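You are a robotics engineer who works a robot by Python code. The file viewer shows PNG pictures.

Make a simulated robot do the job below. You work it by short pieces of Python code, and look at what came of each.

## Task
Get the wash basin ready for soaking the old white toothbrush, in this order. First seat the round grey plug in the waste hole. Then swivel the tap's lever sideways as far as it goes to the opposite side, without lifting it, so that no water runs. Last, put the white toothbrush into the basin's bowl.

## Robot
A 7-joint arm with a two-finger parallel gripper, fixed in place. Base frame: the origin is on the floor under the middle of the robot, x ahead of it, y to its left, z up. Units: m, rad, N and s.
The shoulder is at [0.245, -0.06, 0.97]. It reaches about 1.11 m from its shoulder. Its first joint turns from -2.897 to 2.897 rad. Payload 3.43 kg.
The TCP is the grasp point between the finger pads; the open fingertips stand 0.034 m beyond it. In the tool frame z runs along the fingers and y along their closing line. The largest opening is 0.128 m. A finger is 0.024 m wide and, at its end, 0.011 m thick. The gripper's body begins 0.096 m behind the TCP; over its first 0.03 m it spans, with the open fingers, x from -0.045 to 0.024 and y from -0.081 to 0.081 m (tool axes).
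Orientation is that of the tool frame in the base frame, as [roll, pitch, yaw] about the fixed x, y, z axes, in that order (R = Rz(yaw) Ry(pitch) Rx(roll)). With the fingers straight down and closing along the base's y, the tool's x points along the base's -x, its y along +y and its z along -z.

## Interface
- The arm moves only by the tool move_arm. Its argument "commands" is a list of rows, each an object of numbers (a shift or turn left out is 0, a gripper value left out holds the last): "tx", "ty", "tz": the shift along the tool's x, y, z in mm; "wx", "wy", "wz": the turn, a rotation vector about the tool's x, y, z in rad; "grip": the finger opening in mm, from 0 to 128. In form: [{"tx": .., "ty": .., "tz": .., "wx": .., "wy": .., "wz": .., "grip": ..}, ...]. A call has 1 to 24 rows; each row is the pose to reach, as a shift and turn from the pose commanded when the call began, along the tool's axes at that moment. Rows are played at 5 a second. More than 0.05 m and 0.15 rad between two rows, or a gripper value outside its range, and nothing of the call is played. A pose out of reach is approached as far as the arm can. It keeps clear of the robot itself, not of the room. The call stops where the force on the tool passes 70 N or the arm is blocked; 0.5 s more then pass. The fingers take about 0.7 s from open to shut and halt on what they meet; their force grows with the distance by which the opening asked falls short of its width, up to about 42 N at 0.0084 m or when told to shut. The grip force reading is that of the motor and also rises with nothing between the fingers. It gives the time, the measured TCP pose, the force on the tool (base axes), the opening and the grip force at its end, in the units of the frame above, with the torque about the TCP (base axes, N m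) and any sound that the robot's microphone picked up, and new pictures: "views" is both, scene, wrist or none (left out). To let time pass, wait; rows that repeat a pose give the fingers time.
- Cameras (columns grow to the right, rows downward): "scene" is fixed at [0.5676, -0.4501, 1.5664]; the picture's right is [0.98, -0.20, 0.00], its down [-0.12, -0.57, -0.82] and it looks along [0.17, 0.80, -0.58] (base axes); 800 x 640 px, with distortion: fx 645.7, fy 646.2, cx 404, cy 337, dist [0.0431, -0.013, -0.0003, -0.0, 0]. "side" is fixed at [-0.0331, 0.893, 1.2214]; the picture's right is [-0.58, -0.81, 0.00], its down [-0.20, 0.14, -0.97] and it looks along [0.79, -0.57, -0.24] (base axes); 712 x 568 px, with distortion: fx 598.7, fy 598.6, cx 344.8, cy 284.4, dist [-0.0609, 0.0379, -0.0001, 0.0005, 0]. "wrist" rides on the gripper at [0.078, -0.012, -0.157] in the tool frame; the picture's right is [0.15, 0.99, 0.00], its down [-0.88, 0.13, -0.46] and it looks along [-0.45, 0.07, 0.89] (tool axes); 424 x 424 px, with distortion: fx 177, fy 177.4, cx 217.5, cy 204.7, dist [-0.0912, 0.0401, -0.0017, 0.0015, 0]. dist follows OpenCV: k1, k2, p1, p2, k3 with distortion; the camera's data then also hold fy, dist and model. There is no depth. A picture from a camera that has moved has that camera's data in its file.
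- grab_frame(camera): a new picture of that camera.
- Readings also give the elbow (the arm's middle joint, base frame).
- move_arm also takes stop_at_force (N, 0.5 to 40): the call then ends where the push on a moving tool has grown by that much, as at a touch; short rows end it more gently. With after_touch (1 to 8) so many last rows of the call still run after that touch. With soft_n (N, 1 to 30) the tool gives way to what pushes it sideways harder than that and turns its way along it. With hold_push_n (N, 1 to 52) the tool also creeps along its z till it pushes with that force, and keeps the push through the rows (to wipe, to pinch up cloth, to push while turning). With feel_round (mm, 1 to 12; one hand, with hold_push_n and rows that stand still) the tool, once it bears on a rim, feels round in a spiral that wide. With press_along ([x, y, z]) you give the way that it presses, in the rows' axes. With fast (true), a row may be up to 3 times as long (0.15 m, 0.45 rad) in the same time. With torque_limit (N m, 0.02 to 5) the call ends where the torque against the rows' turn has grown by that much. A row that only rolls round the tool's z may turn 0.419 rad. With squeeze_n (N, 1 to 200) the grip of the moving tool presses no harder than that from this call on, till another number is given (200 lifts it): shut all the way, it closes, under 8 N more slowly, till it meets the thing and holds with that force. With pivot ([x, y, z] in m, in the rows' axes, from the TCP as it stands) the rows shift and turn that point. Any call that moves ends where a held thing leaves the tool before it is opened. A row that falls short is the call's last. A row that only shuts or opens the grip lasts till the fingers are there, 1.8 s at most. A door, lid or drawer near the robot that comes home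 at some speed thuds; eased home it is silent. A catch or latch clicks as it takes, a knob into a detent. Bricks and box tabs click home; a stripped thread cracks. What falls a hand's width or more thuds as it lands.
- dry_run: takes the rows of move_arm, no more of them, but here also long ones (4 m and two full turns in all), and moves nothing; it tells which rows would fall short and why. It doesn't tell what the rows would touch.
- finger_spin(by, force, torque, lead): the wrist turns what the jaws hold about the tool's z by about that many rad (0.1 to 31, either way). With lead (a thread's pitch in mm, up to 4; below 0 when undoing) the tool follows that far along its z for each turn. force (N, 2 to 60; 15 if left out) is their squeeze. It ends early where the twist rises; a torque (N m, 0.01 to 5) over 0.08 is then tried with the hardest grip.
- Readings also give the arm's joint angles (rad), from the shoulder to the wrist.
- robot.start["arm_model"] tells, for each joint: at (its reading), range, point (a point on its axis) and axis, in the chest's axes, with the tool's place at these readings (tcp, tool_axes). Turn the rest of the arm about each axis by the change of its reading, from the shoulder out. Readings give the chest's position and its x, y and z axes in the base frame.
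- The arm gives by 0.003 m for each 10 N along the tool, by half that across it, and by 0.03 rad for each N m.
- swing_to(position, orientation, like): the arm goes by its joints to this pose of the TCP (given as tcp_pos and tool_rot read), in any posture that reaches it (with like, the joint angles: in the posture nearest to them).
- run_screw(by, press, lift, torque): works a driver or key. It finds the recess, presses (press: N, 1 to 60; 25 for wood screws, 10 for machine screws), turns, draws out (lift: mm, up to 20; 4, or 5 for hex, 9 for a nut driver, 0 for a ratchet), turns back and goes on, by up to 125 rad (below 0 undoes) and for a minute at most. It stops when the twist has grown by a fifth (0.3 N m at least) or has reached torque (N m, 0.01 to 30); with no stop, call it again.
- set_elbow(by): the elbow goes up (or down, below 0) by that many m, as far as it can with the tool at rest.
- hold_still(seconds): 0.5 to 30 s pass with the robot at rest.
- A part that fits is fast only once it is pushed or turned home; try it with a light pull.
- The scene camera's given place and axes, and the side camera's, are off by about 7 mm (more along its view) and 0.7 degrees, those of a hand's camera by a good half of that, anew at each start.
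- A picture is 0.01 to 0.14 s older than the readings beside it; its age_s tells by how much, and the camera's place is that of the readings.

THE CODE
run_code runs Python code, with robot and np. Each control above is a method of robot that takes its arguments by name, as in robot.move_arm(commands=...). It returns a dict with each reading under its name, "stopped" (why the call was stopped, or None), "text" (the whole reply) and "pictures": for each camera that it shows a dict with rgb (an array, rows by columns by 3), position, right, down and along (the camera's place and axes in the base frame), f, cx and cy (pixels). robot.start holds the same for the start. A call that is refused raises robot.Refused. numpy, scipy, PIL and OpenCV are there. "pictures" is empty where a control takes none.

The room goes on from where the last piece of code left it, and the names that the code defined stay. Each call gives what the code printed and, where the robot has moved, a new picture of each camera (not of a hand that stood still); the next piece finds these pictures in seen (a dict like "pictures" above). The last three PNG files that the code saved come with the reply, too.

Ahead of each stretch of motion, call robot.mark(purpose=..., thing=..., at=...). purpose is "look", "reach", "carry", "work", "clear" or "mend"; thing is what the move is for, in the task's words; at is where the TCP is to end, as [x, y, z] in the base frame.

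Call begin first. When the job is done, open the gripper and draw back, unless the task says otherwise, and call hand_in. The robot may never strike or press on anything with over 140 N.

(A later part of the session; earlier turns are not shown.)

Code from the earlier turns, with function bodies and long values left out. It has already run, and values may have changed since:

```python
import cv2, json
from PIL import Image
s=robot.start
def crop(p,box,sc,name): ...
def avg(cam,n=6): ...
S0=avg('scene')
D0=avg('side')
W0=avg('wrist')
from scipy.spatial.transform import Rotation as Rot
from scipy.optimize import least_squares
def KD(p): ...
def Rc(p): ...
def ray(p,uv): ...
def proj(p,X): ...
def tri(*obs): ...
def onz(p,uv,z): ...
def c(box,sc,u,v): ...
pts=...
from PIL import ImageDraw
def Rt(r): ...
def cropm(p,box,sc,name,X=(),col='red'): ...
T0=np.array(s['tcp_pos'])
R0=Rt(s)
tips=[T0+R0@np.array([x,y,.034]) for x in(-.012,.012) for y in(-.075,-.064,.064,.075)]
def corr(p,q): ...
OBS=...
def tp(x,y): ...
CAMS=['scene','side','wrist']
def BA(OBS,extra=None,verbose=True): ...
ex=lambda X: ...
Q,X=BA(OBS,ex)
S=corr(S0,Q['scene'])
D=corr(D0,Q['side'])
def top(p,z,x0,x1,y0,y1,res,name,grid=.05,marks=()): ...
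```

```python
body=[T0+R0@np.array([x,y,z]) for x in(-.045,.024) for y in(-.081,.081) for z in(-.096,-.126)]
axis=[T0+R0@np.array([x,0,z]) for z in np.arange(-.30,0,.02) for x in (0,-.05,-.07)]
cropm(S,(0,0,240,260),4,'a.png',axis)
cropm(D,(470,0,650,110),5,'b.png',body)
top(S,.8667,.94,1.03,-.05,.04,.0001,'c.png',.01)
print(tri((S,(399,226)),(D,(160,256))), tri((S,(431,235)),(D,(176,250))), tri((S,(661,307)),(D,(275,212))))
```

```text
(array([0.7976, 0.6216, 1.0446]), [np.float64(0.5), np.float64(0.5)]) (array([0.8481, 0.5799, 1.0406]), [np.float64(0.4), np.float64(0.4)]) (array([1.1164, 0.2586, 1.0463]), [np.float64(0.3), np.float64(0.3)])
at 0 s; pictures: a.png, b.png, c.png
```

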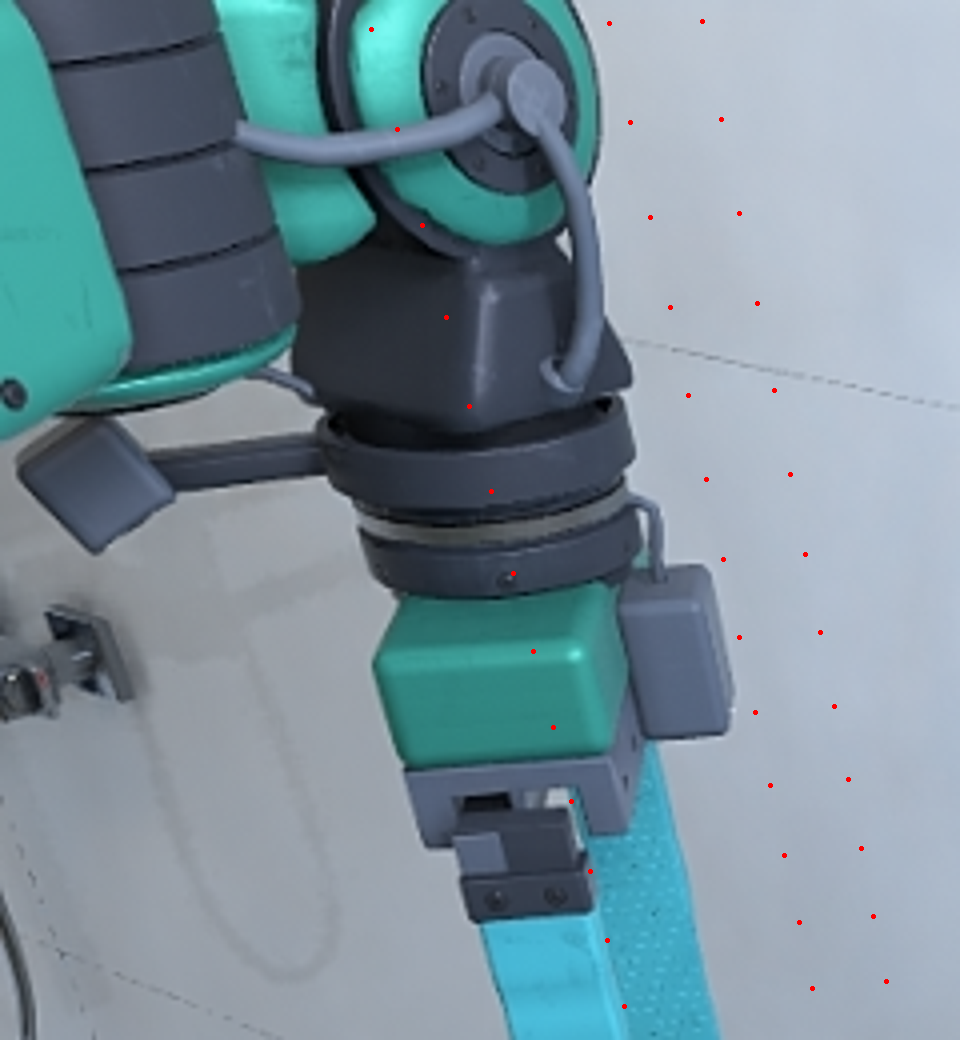

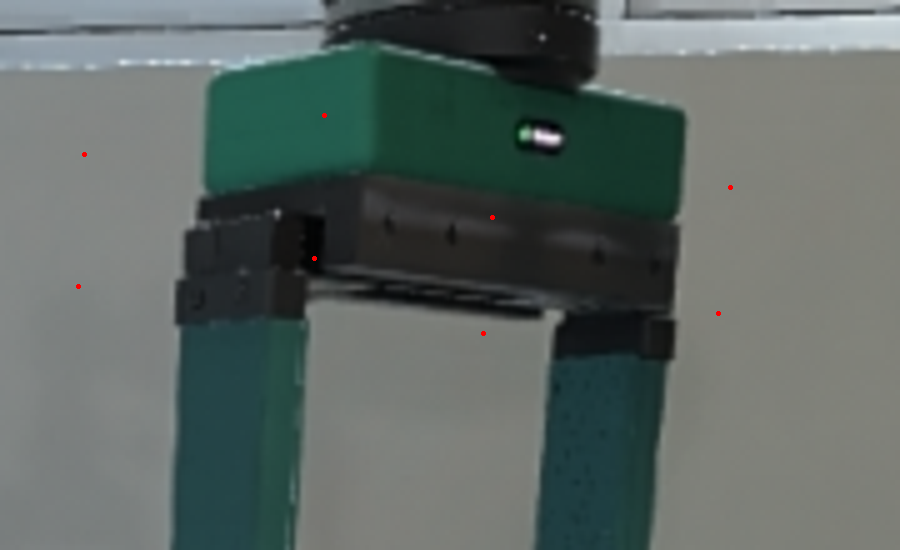

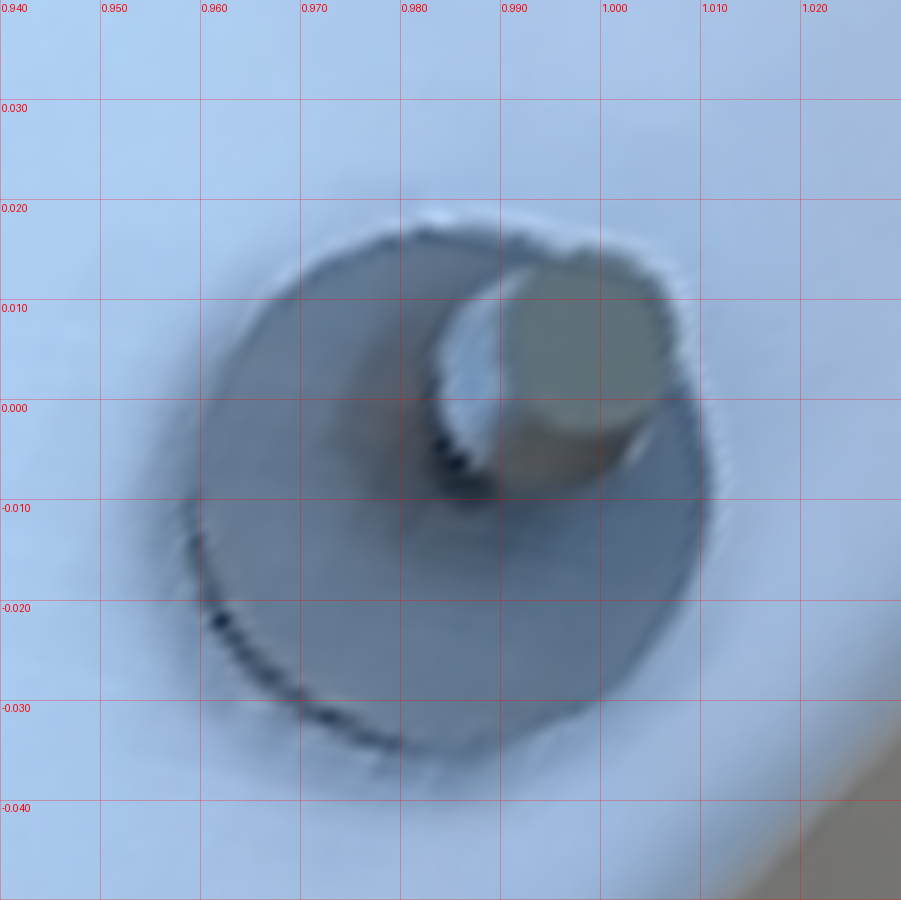

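```python
from scipy.spatial.transform import Slerp
from scipy.special import comb
def Rdown(deg,tilt=0): return (Rot.from_euler('z',deg,degrees=True)*Rot.from_euler('y',-tilt,degrees=True)).as_matrix()@np.diag([-1.,1,-1])
CP,CR=T0.copy(),R0.copy();CG=128.
def row(p,R,g=None,P0=None,Rr=None):
    P0=CP if P0 is None else P0; Rr=CR if Rr is None else Rr
    t=Rr.T@(np.array(p)-P0)*1e3;w=Rot.from_matrix(Rr.T@R).as_rotvec()
    d=dict(zip(['tx','ty','tz','wx','wy','wz'],map(float,np.r_[t,w])))
    if g is not None:d['grip']=float(g)
    return d
def ease(n,a=.3):
    t=(np.arange(2000)+.5)/2000;v=np.minimum(1,np.minimum(t,1-t)/a);v=np.sin(v*np.pi/2);s=np.r_[0,np.cumsum(v)];s/=s[-1]
    return np.interp(np.arange(1,n+1)/n,np.linspace(0,1,2001),s)
def plan(ctrl,R1=None,g=None,step=.045,rw=(0,1),gw=(0,1),nmin=3):
    R1=CR if R1 is None else R1
    C=np.array([CP]+list(ctrl),float);m=len(C)-1;t=np.linspace(0,1,600)[:,None]
    B=sum(comb(m,i)*t**i*(1-t)**(m-i)*C[i] for i in range(m+1));L=np.r_[0,np.cumsum(np.linalg.norm(np.diff(B,axis=0),axis=1))]
    sl=Slerp([0,1],Rot.from_matrix([CR,R1]))
    for n in range(nmin,60):
        u=ease(n);Ps=np.array([np.interp(u*L[-1],L,B[:,k]) for k in range(3)]).T
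        Rs=sl(np.clip((u-rw[0])/(rw[1]-rw[0]),0,1))
        allR=Rot.concatenate([Rot.from_matrix([CR]),Rs])
        if np.linalg.norm(np.diff(np.vstack([CP,Ps]),axis=0),axis=1).max()<=step and (allR[:-1].inv()*allR[1:]).magnitude().max()<.14: break
    gs=[None]*n if g is None else CG+(g-CG)*np.clip((u-gw[0])/(gw[1]-gw[0]),0,1)
    return list(zip(Ps,Rs.as_matrix(),gs))
def go(pl,**kw):
    global CP,CR,CG,last
    last=r=robot.move_arm(commands=[row(*x) for x in pl],**kw)
    CP,CR=np.array(pl[-1][0],float),pl[-1][1]
    for x in pl:
        if x[2] is not None: CG=x[2]
    if r['stopped']: CP=np.array(r['tcp_pos'])
    print(r['text']);print('cmd',CP,'err mm',(np.array(r['tcp_pos'])-CP)*1e3,'rot',Rot.from_matrix(Rt(r)@CR.T).as_rotvec())
    return r
test=[((.985,-.009,.965),Rdown(0)),((.985,-.009,.911),Rdown(0)),((.985,-.009,.97),Rdown(0)),((.74,.34,.93),Rdown(45)),((.753,.356,.80),Rdown(45)),((.72,.36,1.08),Rdown(45)),((.81,.486,1.08),Rdown(5)),((.81,.486,1.03),Rdown(5)),((.89,.41,1.03),Rdown(95)),((.89,.41,1.1),Rdown(95)),((.48,.66,1.0),Rdown(8)),((.48,.66,.897),Rdown(8))]
print(robot.dry_run(commands=[row(*x) for x in test])['text'])
pl=plan([(.75,.09,1.19),(.985,-.009,1.12),(.985,-.009,.96)],Rdown(0),50,gw=(.3,.9))
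print(len(pl));print(robot.dry_run(commands=[row(*x) for x in pl])['text'])
```

```text
would fall short: row 10 (row 10: the arm is stretched; short by 0.045 m and 0.0 rad; another posture of the arm reaches the last pose)
20
every row is in reach
at 0 s; pictures: scene, wrist, side
```

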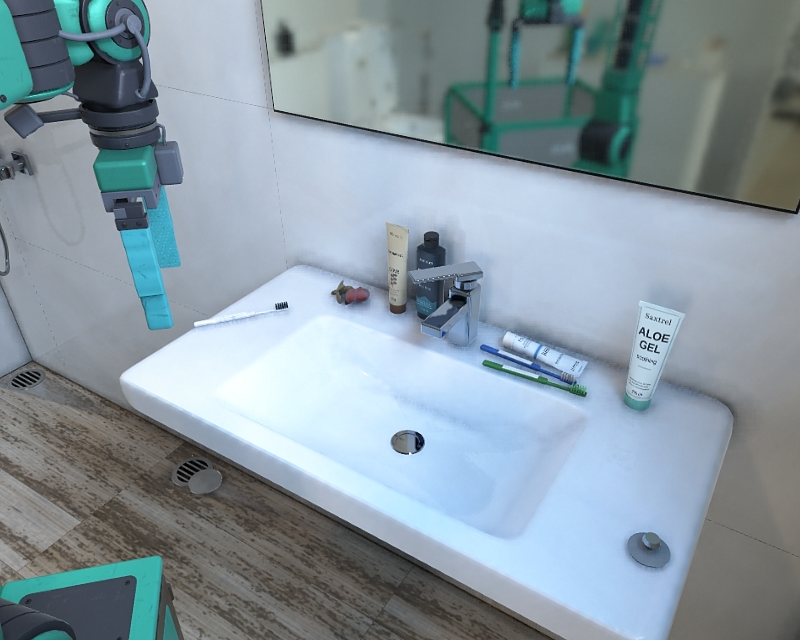

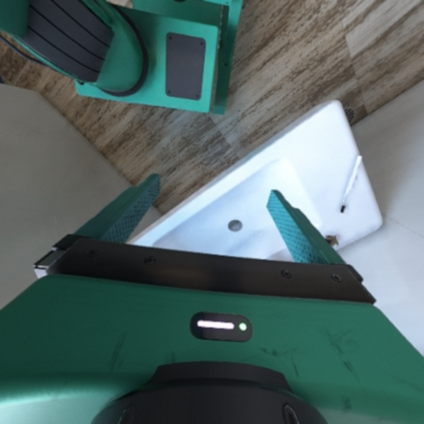

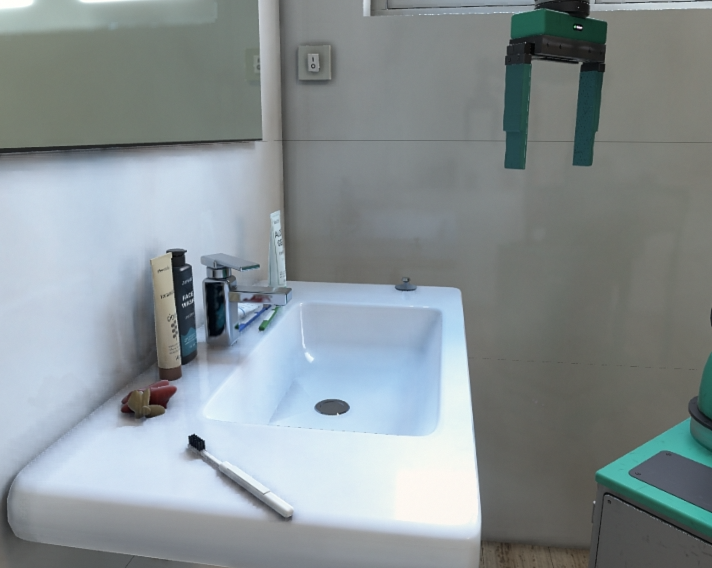

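```python
robot.mark(purpose='reach',thing='round grey plug',at=[.985,-.009,.911])
pl=plan([(.75,.09,1.16),(.985,-.009,1.08),(.985,-.009,.95)],Rdown(0),50,gw=(.3,.9))
r=go(pl)
S1=avg('scene');D1=avg('side');W1=avg('wrist');r1=robot.grab_frame(camera='wrist')
def tipsof(r):
    h=r['grip_width']/2
    return [np.array(r['tcp_pos'])+Rt(r)@np.array([x,y,.034]) for x in(-.012,.012) for y in(-h-.011,-h,h,h+.011)]
m=tipsof(r1)+[X['knobtop'],X['plugdisc']]
cropm(corr(S1,Q['scene']),(600,470,720,590),8,'a.png',m)
cropm(corr(D1,Q['side']),(375,240,435,300),16,'b.png',m)
cropm(corr(W1,Q['wrist']),(165,150,275,260),8,'c.png',m)
print(r1['text'])
```

```text
time_s: 5.2
tcp_pos: [0.9828, -0.0084, 0.9518]
tool_rot: [3.137, 0.006, 3.14]
force: [-0.1, -0.3, -0.1]
ft_torque: [0.0, 0.03, 0.02]
grip_width: 0.0501
finger_force: 0.1
joint angles: [-0.115, 0.705, -0.159, 1.154, -0.344, 1.251, 0.323]
elbow: [0.569, -0.0294, 1.2903]
joints allow a turn about the tool's z of: [4.189, -4.189]
chest position: [0.2587, -0.0002, 0.9664]
chest axes: [[0.9999, -0.0002, -0.0138], [0.0002, 1.0, 0.0], [0.0138, 0.0, 0.9999]]
cmd [ 0.985 -0.009  0.95 ] err mm [-2.2  0.6  1.8] rot [ 0.0046 -0.006  -0.0016]
Traceback (most recent call last):
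  File "code9", line 9, in <module>
    m=tipsof(r1)+[X['knobtop'],X['plugdisc']]
      ~~~~~~^^^^
  File "code9", line 7, in tipsof
    h=r['grip_width']/2
      ~^^^^^^^^^^^^^^
KeyError: 'grip_width'
at 5 s; pictures: scene, wrist, side
```

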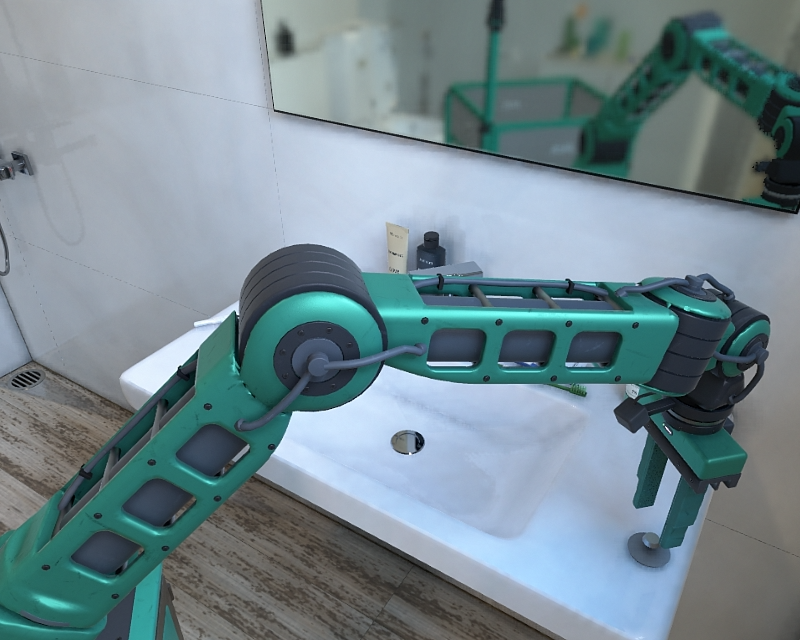

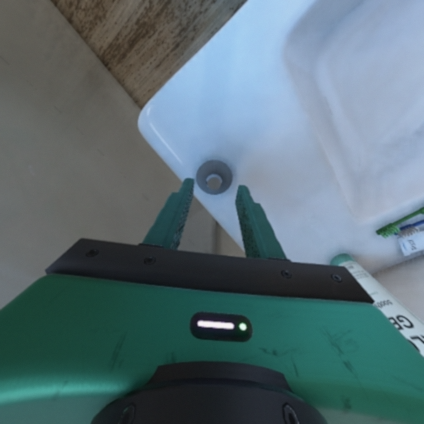

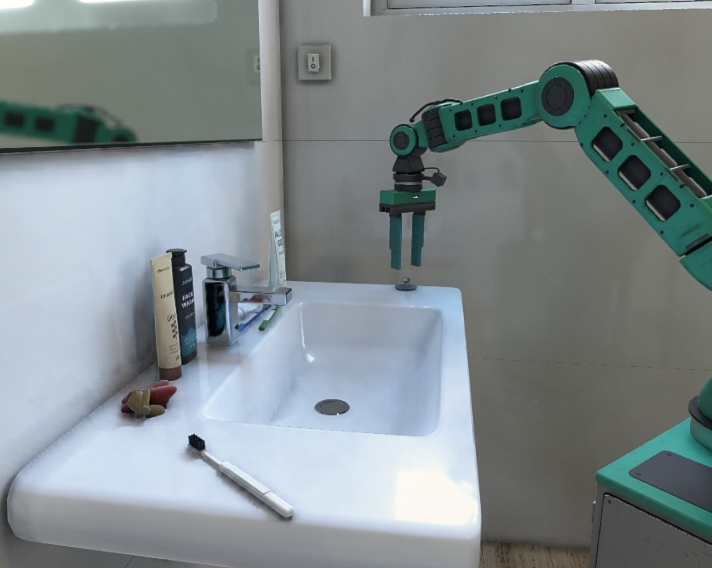

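```python
print(r1['text'],r1.keys()); r1=r
print(W1['position'], np.array(r['tcp_pos'])+Rt(r)@(R0.T@(W0['position']-T0)))
m=tipsof(r1)+[X['knobtop'],X['plugdisc']]
cropm(corr(S1,Q['scene']),(600,470,720,590),8,'a.png',m)
cropm(corr(D1,Q['side']),(375,240,435,300),16,'b.png',m)
cropm(corr(W1,Q['wrist']),(165,140,275,250),8,'c.png',m)
```

```text
taken dict_keys(['stopped', 'text', 'taken', 'pictures'])
[ 0.9044 -0.0223  1.1083] [ 0.9029 -0.021   1.1087]
at 5 s; pictures: a.png, b.png, c.png
```

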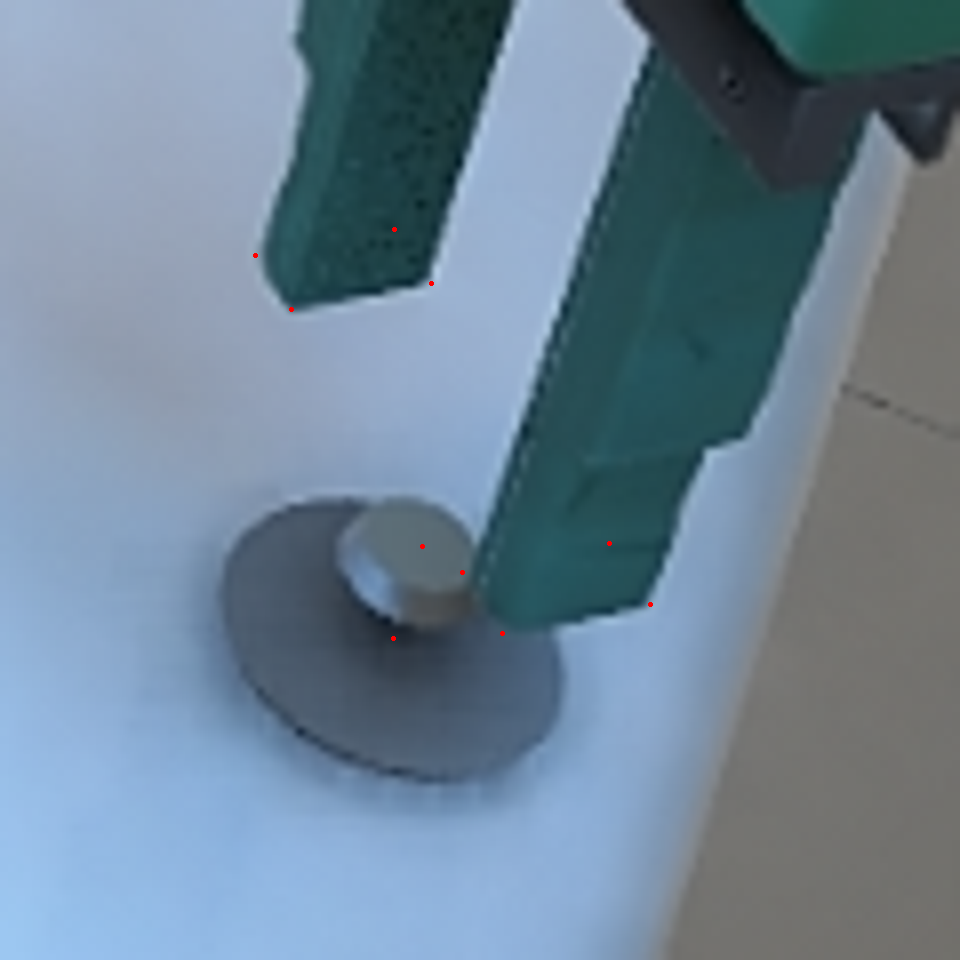

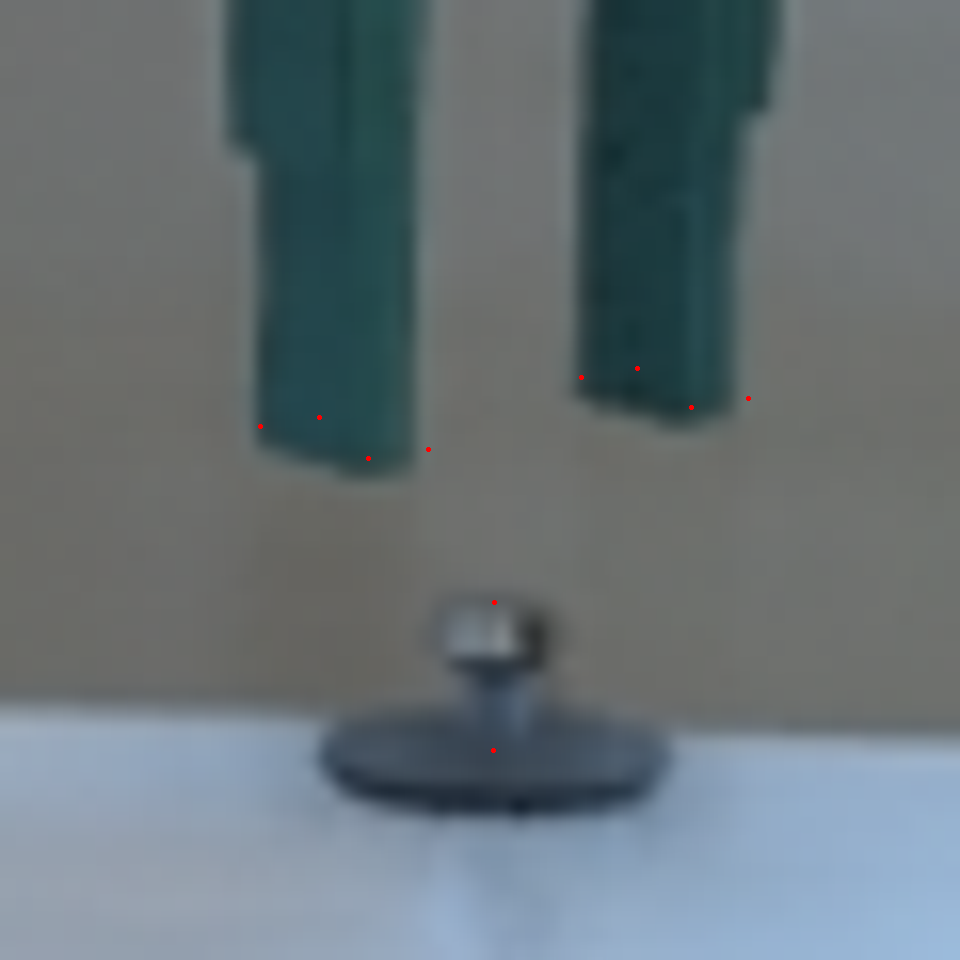

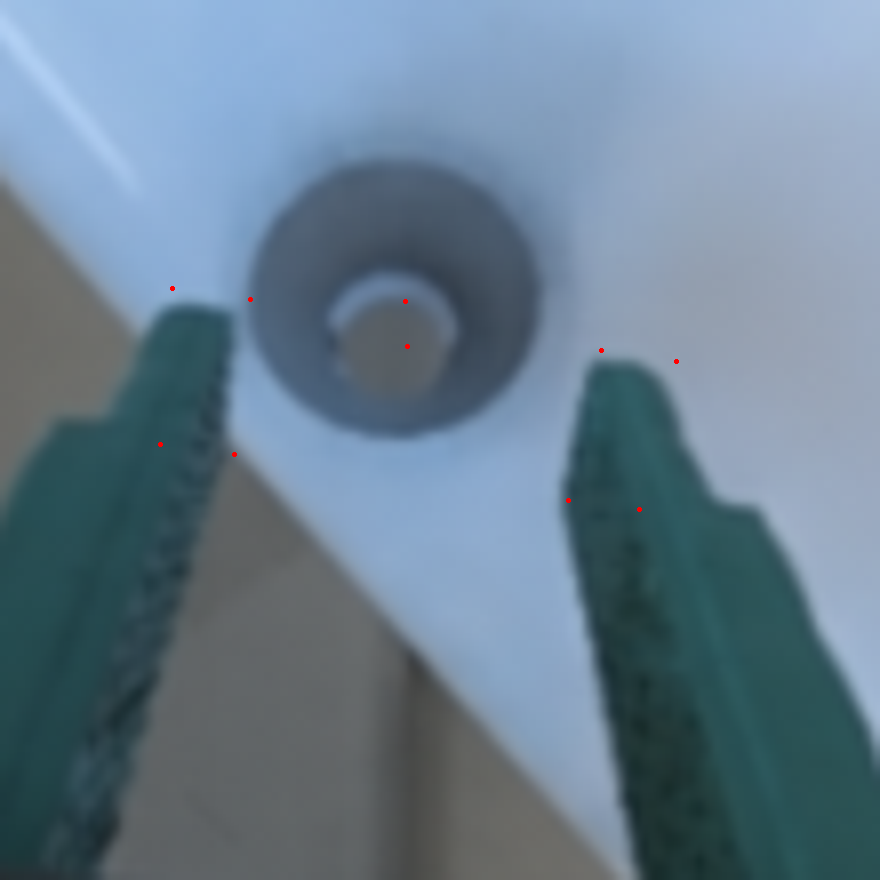

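```python
def orth(R):
    U,_,Vt=np.linalg.svd(R);return U@Vt
RW=R0.T@orth(Rc(W0));PW=R0.T@(W0['position']-T0)
def toolpose(w):
    R=orth(Rc(w))@RW.T;return w['position']-R@PW,R
T1,R1=toolpose(W1);print(T1,Rot.from_matrix(R1@CR.T).as_rotvec())
w=robot.grab_frame(camera='wrist')['pictures']['wrist'];print(toolpose(w)[0])
S1=avg('scene');D1=avg('side')
def tq(T,R,x,y): return T+R@np.array([-x,y,.034])
h=.025
OBS+=[('wrist',W1,'knobtop',c((165,140),8,392,347),.4),('wrist',W1,'plugdisc',c((165,140),8,394,298),.3)]
m=[tq(T1,R1,x,y) for x in(-.012,.012) for y in(-h-.011,-h,h,h+.011)]
cropm(corr(S1,Q['scene']),(600,470,720,590),8,'a.png',m)
cropm(corr(D1,Q['side']),(375,240,435,300),16,'b.png',m)
cropm(corr(W1,Q['wrist']),(165,140,275,250),8,'c.png',m)
```

```text
[ 0.9843 -0.0097  0.9514] [ 0.0035 -0.0065  0.0012]
[ 0.9843 -0.0097  0.9514]
at 5 s; pictures: a.png, b.png, c.png
```

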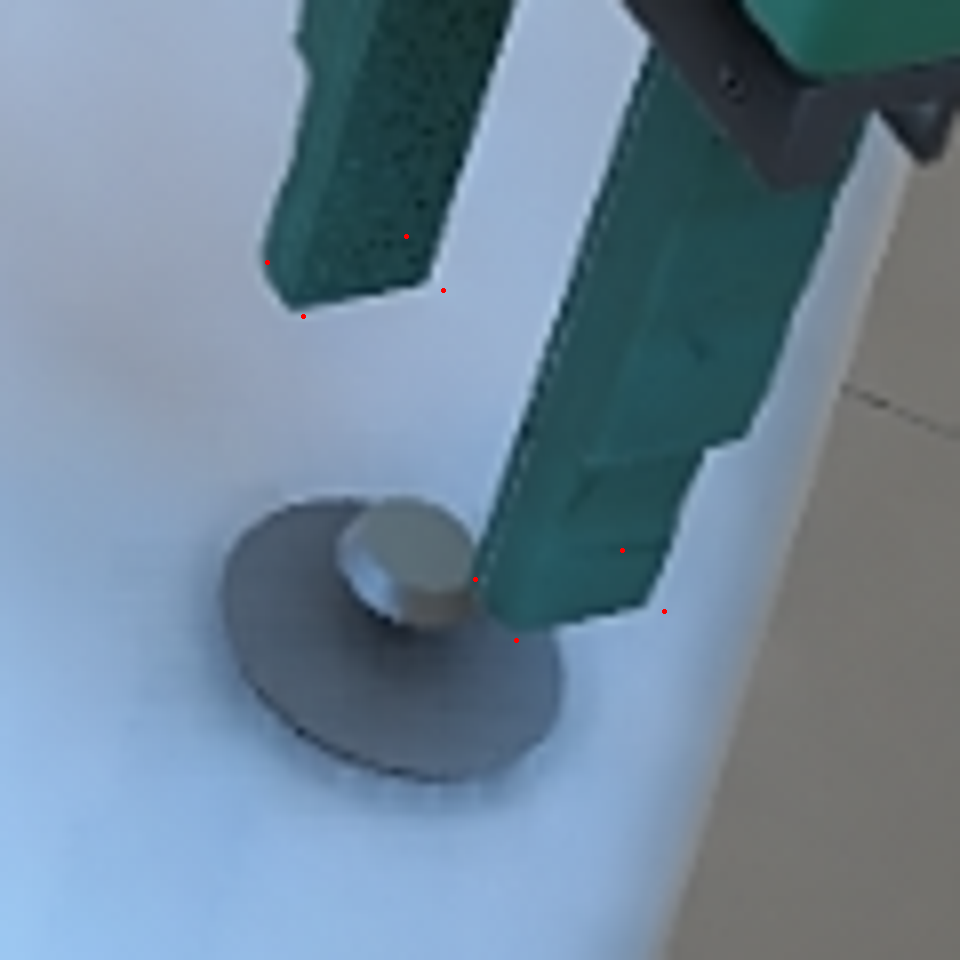

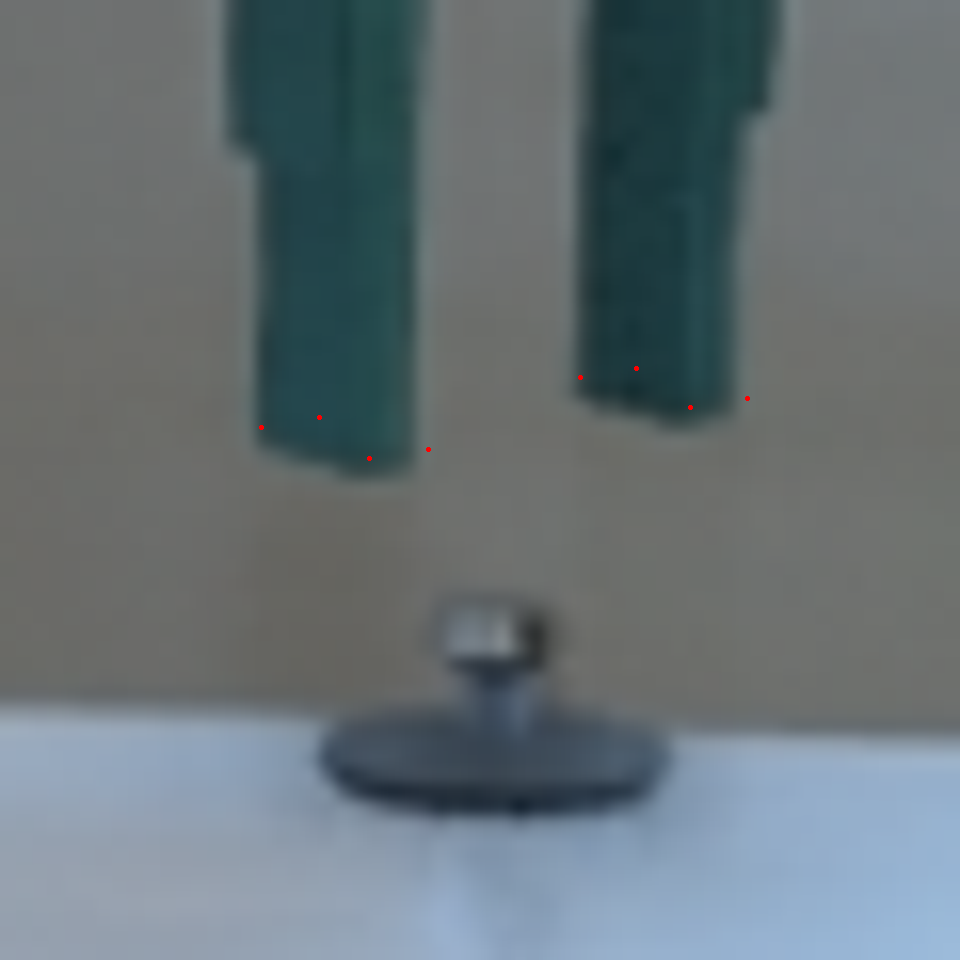

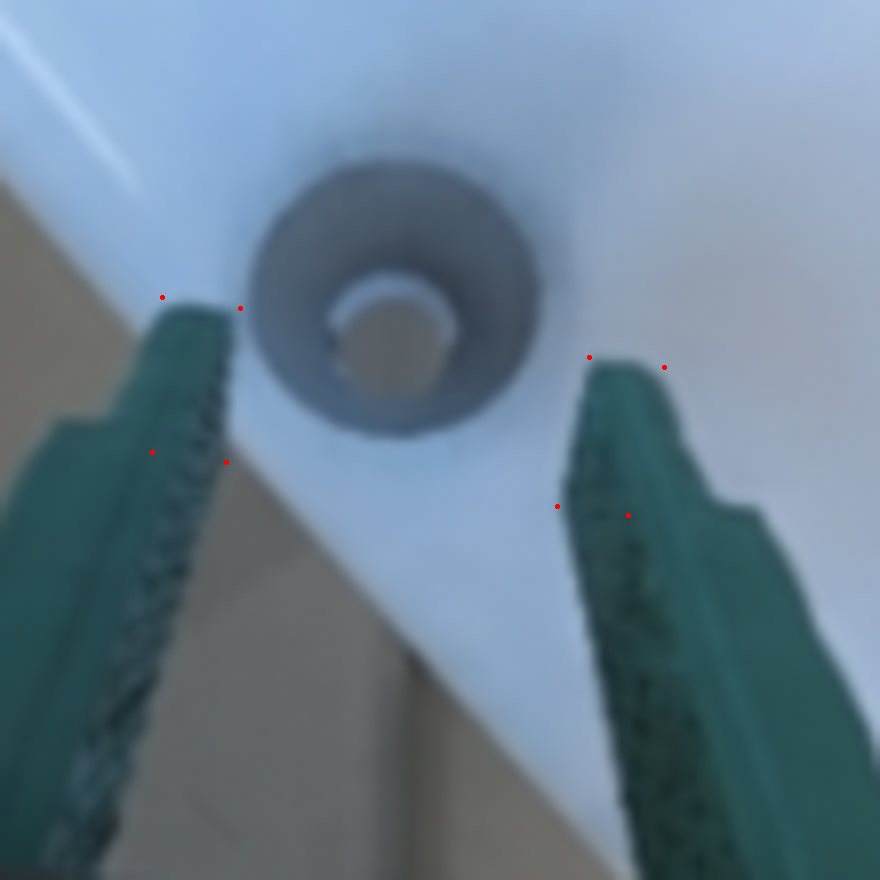

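```python
h=.0257
for (x,y),uv in [((-.012,h),(294,312)),((.012,h),(430,284)),((-.012,-.036),(514,637)),((.012,-.036),(655,605))]: OBS.append(('scene',S1,tq(T1,R1,x,y),c((600,470),8,*uv),.5))
for (x,y),uv in [((.012,.036),(257,445)),((-.012,h),(417,470)),((.012,-h),(578,398)),((-.012,-.036),(736,420))]: OBS.append(('side',D1,tq(T1,R1,x,y),c((375,240),16,*uv),.5))
for (x,y),uv in [((-.012,h),(592,358)),((.012,h),(562,503)),((-.012,-h),(235,309))]: OBS.append(('wrist',W1,tq(T1,R1,x,y),c((165,140),8,*uv),.5))
Q,X=BA(OBS,ex)
```

```text
cost 15.981618345670109 72
{'scene': array([ 0.0025,  0.0022, -0.0028,  0.0042,  0.0111,  0.0109]), 'side': array([ 0.0016,  0.0045,  0.0042, -0.0018, -0.0014, -0.004 ]), 'wrist': array([ 0.0027, -0.    ,  0.0006, -0.    ,  0.0016,  0.0023])}
blue [0.9123 0.4486 0.8717] [2.  1.9 1.8]
bristle [0.5662 0.6702 0.8737] [1.4 1.9 1.7]
green [0.9041 0.409  0.8685] [1.9 1.9 1.7]
hole [0.7536 0.3548 0.7569] [0.9 1.1 1.1]
knobtop [ 0.9848 -0.0114  0.8913] [0.7 0.5 1.1]
levbackL [0.9104 0.5149 1.0152] [1.3 1.6 1.3]
levbackR [0.9149 0.4754 1.0152] [1.3 1.5 1.3]
levtipL [0.7881 0.4995 1.0169] [1.2 1.5 1.2]
levtipR [0.7919 0.4658 1.0168] [1.2 1.5 1.2]
plugdisc [ 0.9843 -0.0117  0.8689] [0.6 0.5 1.1]
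spoutL [0.7915 0.4195 0.9613] [1.1 1.4 1.1]
spoutR [0.8185 0.3942 0.9615] [1.1 1.3 1.1]
tbend [0.3982 0.6463 0.8685] [1.4 2.  1.6]
at 5 s; pictures: none, as the robot has not moved
```

```python
g=np.array([.9848,-.0113,.911])
robot.mark(purpose='reach',thing='round grey plug',at=list(g))
pl=plan([(g[0],g[1],.935),g],Rdown(0),34,step=.015)
pl+=[(g,Rdown(0),0)]
r=go(pl,squeeze_n=25)
S2=avg('scene');D2=avg('side');W2=avg('wrist');T2,R2=toolpose(W2);print(T2)
cropm(corr(S2,Q['scene']),(600,470,720,590),8,'a.png')
cropm(corr(D2,Q['side']),(375,240,435,300),16,'b.png')
cropm(corr(W2,Q['wrist']),(165,140,275,250),8,'c.png',[X['knobtop'],X['plugdisc']])
```

```text
time_s: 7.6
tcp_pos: [0.9835, -0.0131, 0.9142]
tool_rot: [3.139, -0.001, 3.139]
force: [0.0, 0.5, 0.4]
ft_torque: [-0.01, 0.01, -0.04]
grip_width: 0.02
finger_force: 23.2
joint angles: [-0.124, 0.737, -0.18, 1.196, -0.335, 1.189, 0.307]
elbow: [0.5792, -0.0263, 1.282]
joints allow a turn about the tool's z of: [4.014, -4.189]
chest position: [0.2587, -0.0001, 0.9664]
chest axes: [[0.9999, -0.0002, -0.0138], [0.0002, 1.0, 0.0], [0.0138, 0.0, 0.9999]]
cmd [ 0.9848 -0.0113  0.911 ] err mm [-1.3 -1.8  3.2] rot [ 0.0026  0.001  -0.0026]
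[ 0.9839 -0.0117  0.9136]
at 8 s; pictures: scene, wrist, side, a.png, b.png, c.png
```

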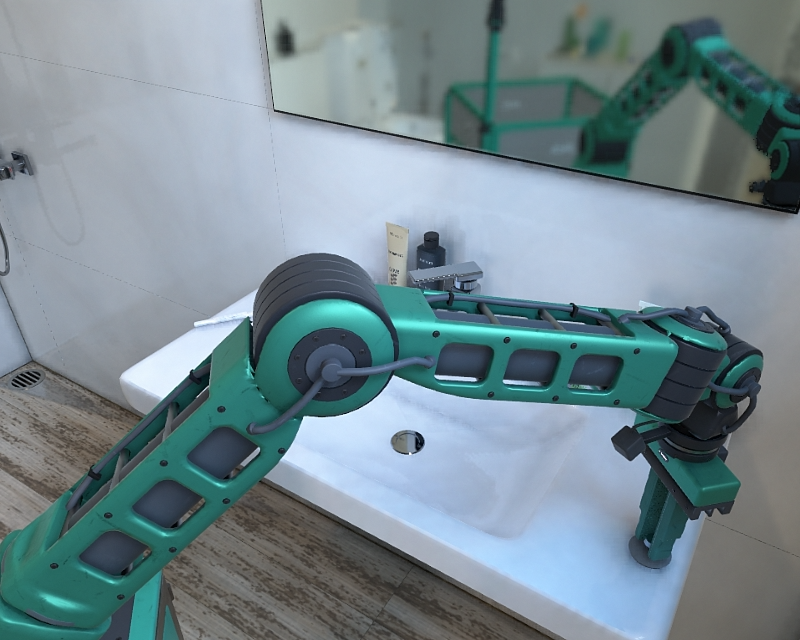

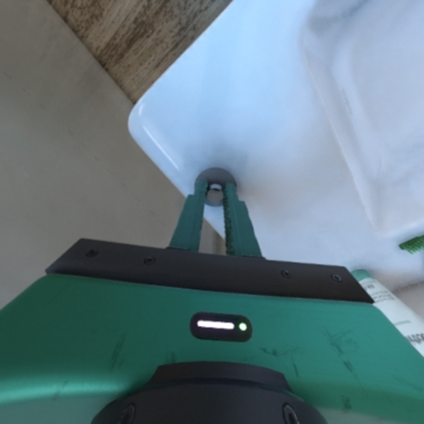

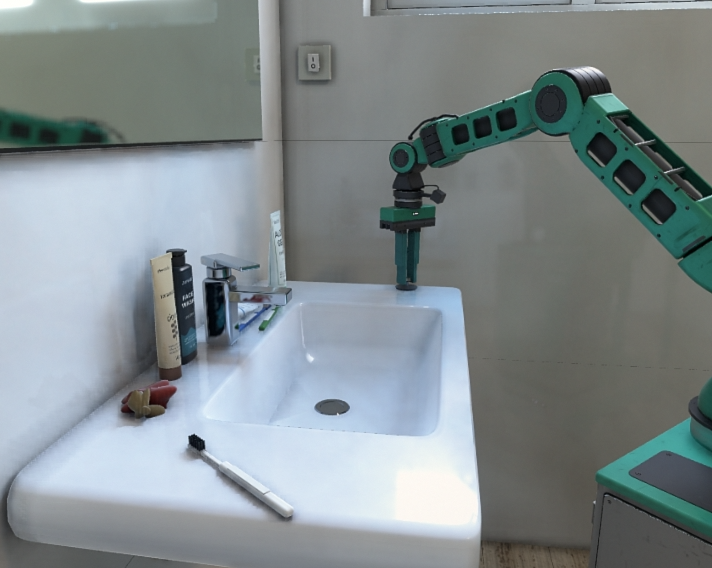

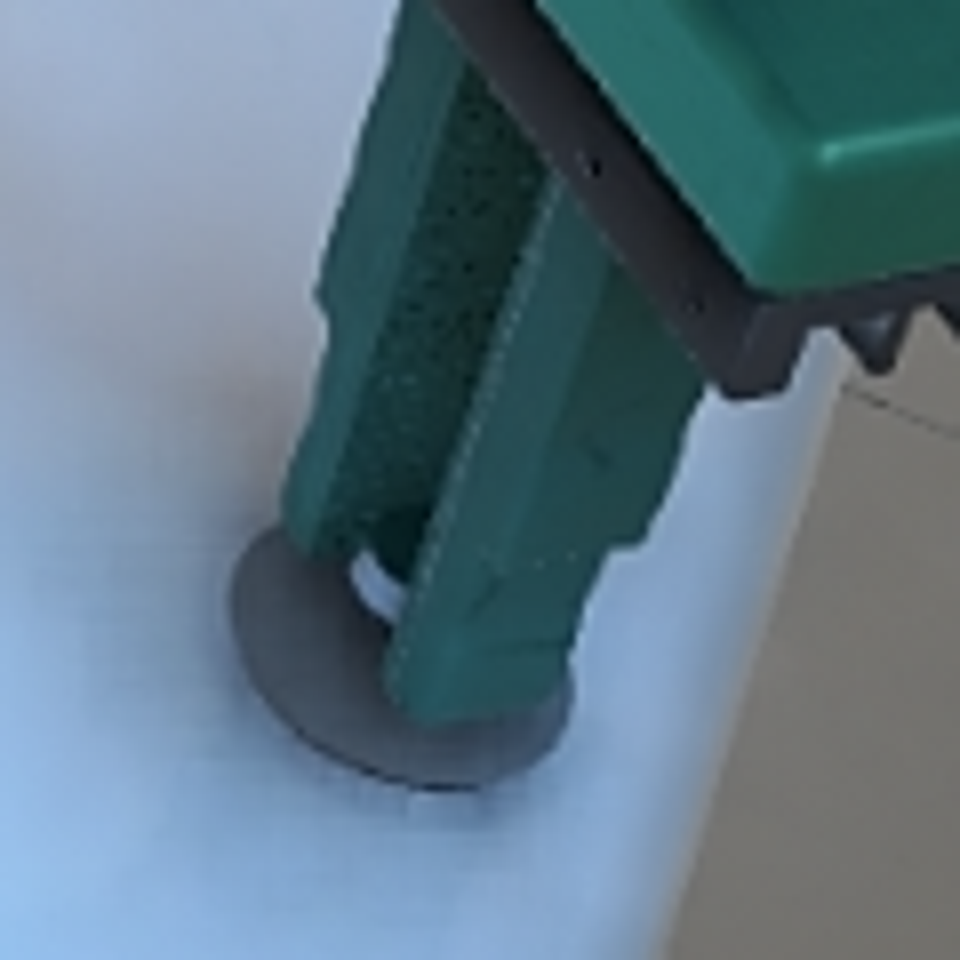

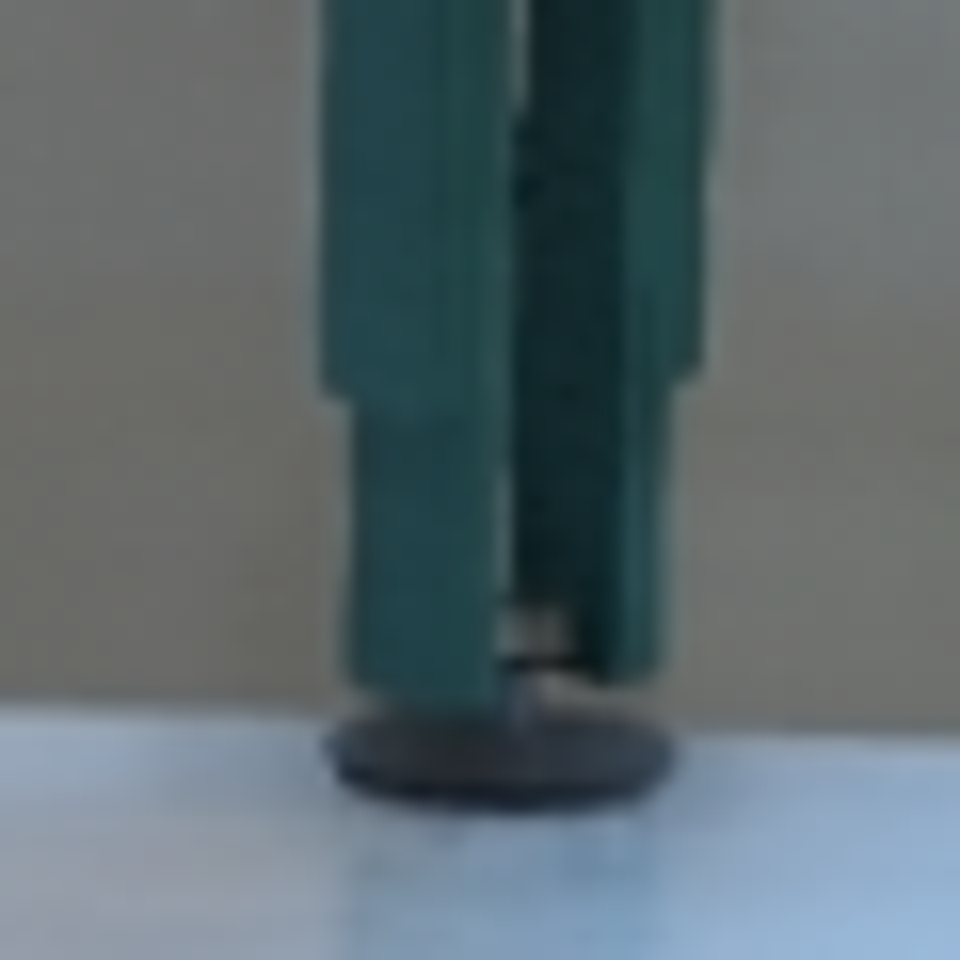

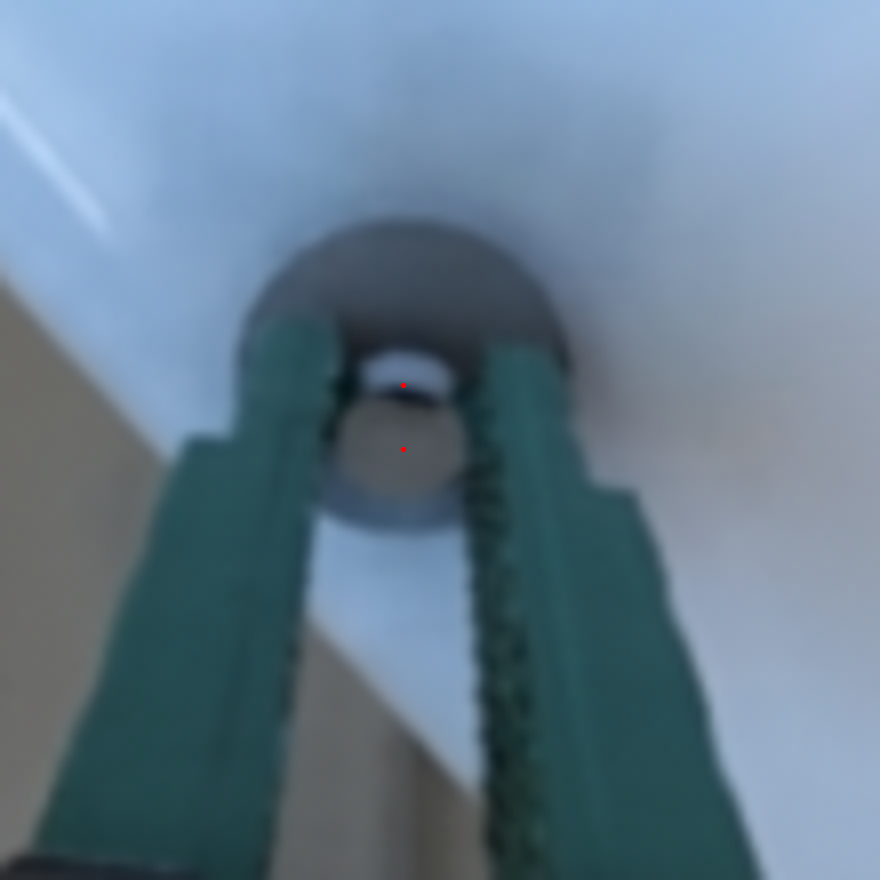

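```python
H=X['hole'].copy()
pl=plan([(.985,-.011,1.04),(.83,.15,1.0),(H[0]-.005,H[1]-.008,.99),(H[0],H[1],.835)],Rdown(44),None,step=.04,rw=(.08,.72))
print(np.array([x[0] for x in pl]))
d=robot.dry_run(commands=[row(*x) for x in pl])['text'];print(d)
if d.startswith('every'):
    robot.mark(purpose='carry',thing='round grey plug',at=[H[0],H[1],.805])
    r=go(pl)
    S3=avg('scene');D3=avg('side');W3=avg('wrist');S3=avg('scene');T3,R3=toolpose(W3);print(T3)
    cropm(corr(S3,Q['scene']),(360,380,460,480),8,'a.png',[H])
    cropm(corr(D3,Q['side']),(295,350,370,425),12,'b.png',[H])
    cropm(corr(W3,Q['wrist']),(165,130,275,240),8,'c.png',[H])
```

```text
[[ 0.9847 -0.0112  0.9167]
 [ 0.9829 -0.0092  0.933 ]
 [ 0.975  -0.0004  0.9561]
 [ 0.9581  0.0193  0.9768]
 [ 0.9356  0.0469  0.9895]
 [ 0.9119  0.0777  0.9953]
 [ 0.8887  0.1095  0.9965]
 [ 0.8664  0.1419  0.9943]
 [ 0.845   0.1746  0.9893]
 [ 0.8247  0.2074  0.9815]
 [ 0.8057  0.2401  0.9705]
 [ 0.7883  0.2721  0.9557]
 [ 0.7732  0.3024  0.9357]
 [ 0.7618  0.3279  0.9101]
 [ 0.7556  0.3444  0.8819]
 [ 0.7536  0.3521  0.8571]
 [ 0.7535  0.3544  0.8407]
 [ 0.7536  0.3548  0.835 ]]
every row is in reach
time_s: 11.6
tcp_pos: [0.7526, 0.3551, 0.838]
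tool_rot: [3.136, 0.004, -2.378]
force: [0.3, 0.2, 0.0]
ft_torque: [0.03, -0.01, 0.0]
grip_width: 0.02
finger_force: 23.3
joint angles: [-0.855, 0.637, -0.276, 1.607, -0.253, 0.887, 0.066]
elbow: [0.4514, 0.1614, 1.313]
joints allow a turn about the tool's z of: [3.665, -3.491]
chest position: [0.2586, -0.0001, 0.9665]
chest axes: [[0.9999, -0.0001, -0.0137], [0.0001, 1.0, 0.0], [0.0137, 0.0, 0.9999]]
cmd [0.7536 0.3548 0.835 ] err mm [-0.9962  0.2893  3.    ] rot [ 0.0068  0.001  -0.0043]
[0.7505 0.3565 0.8385]
at 12 s; pictures: scene, wrist, side, a.png, b.png, c.png
```

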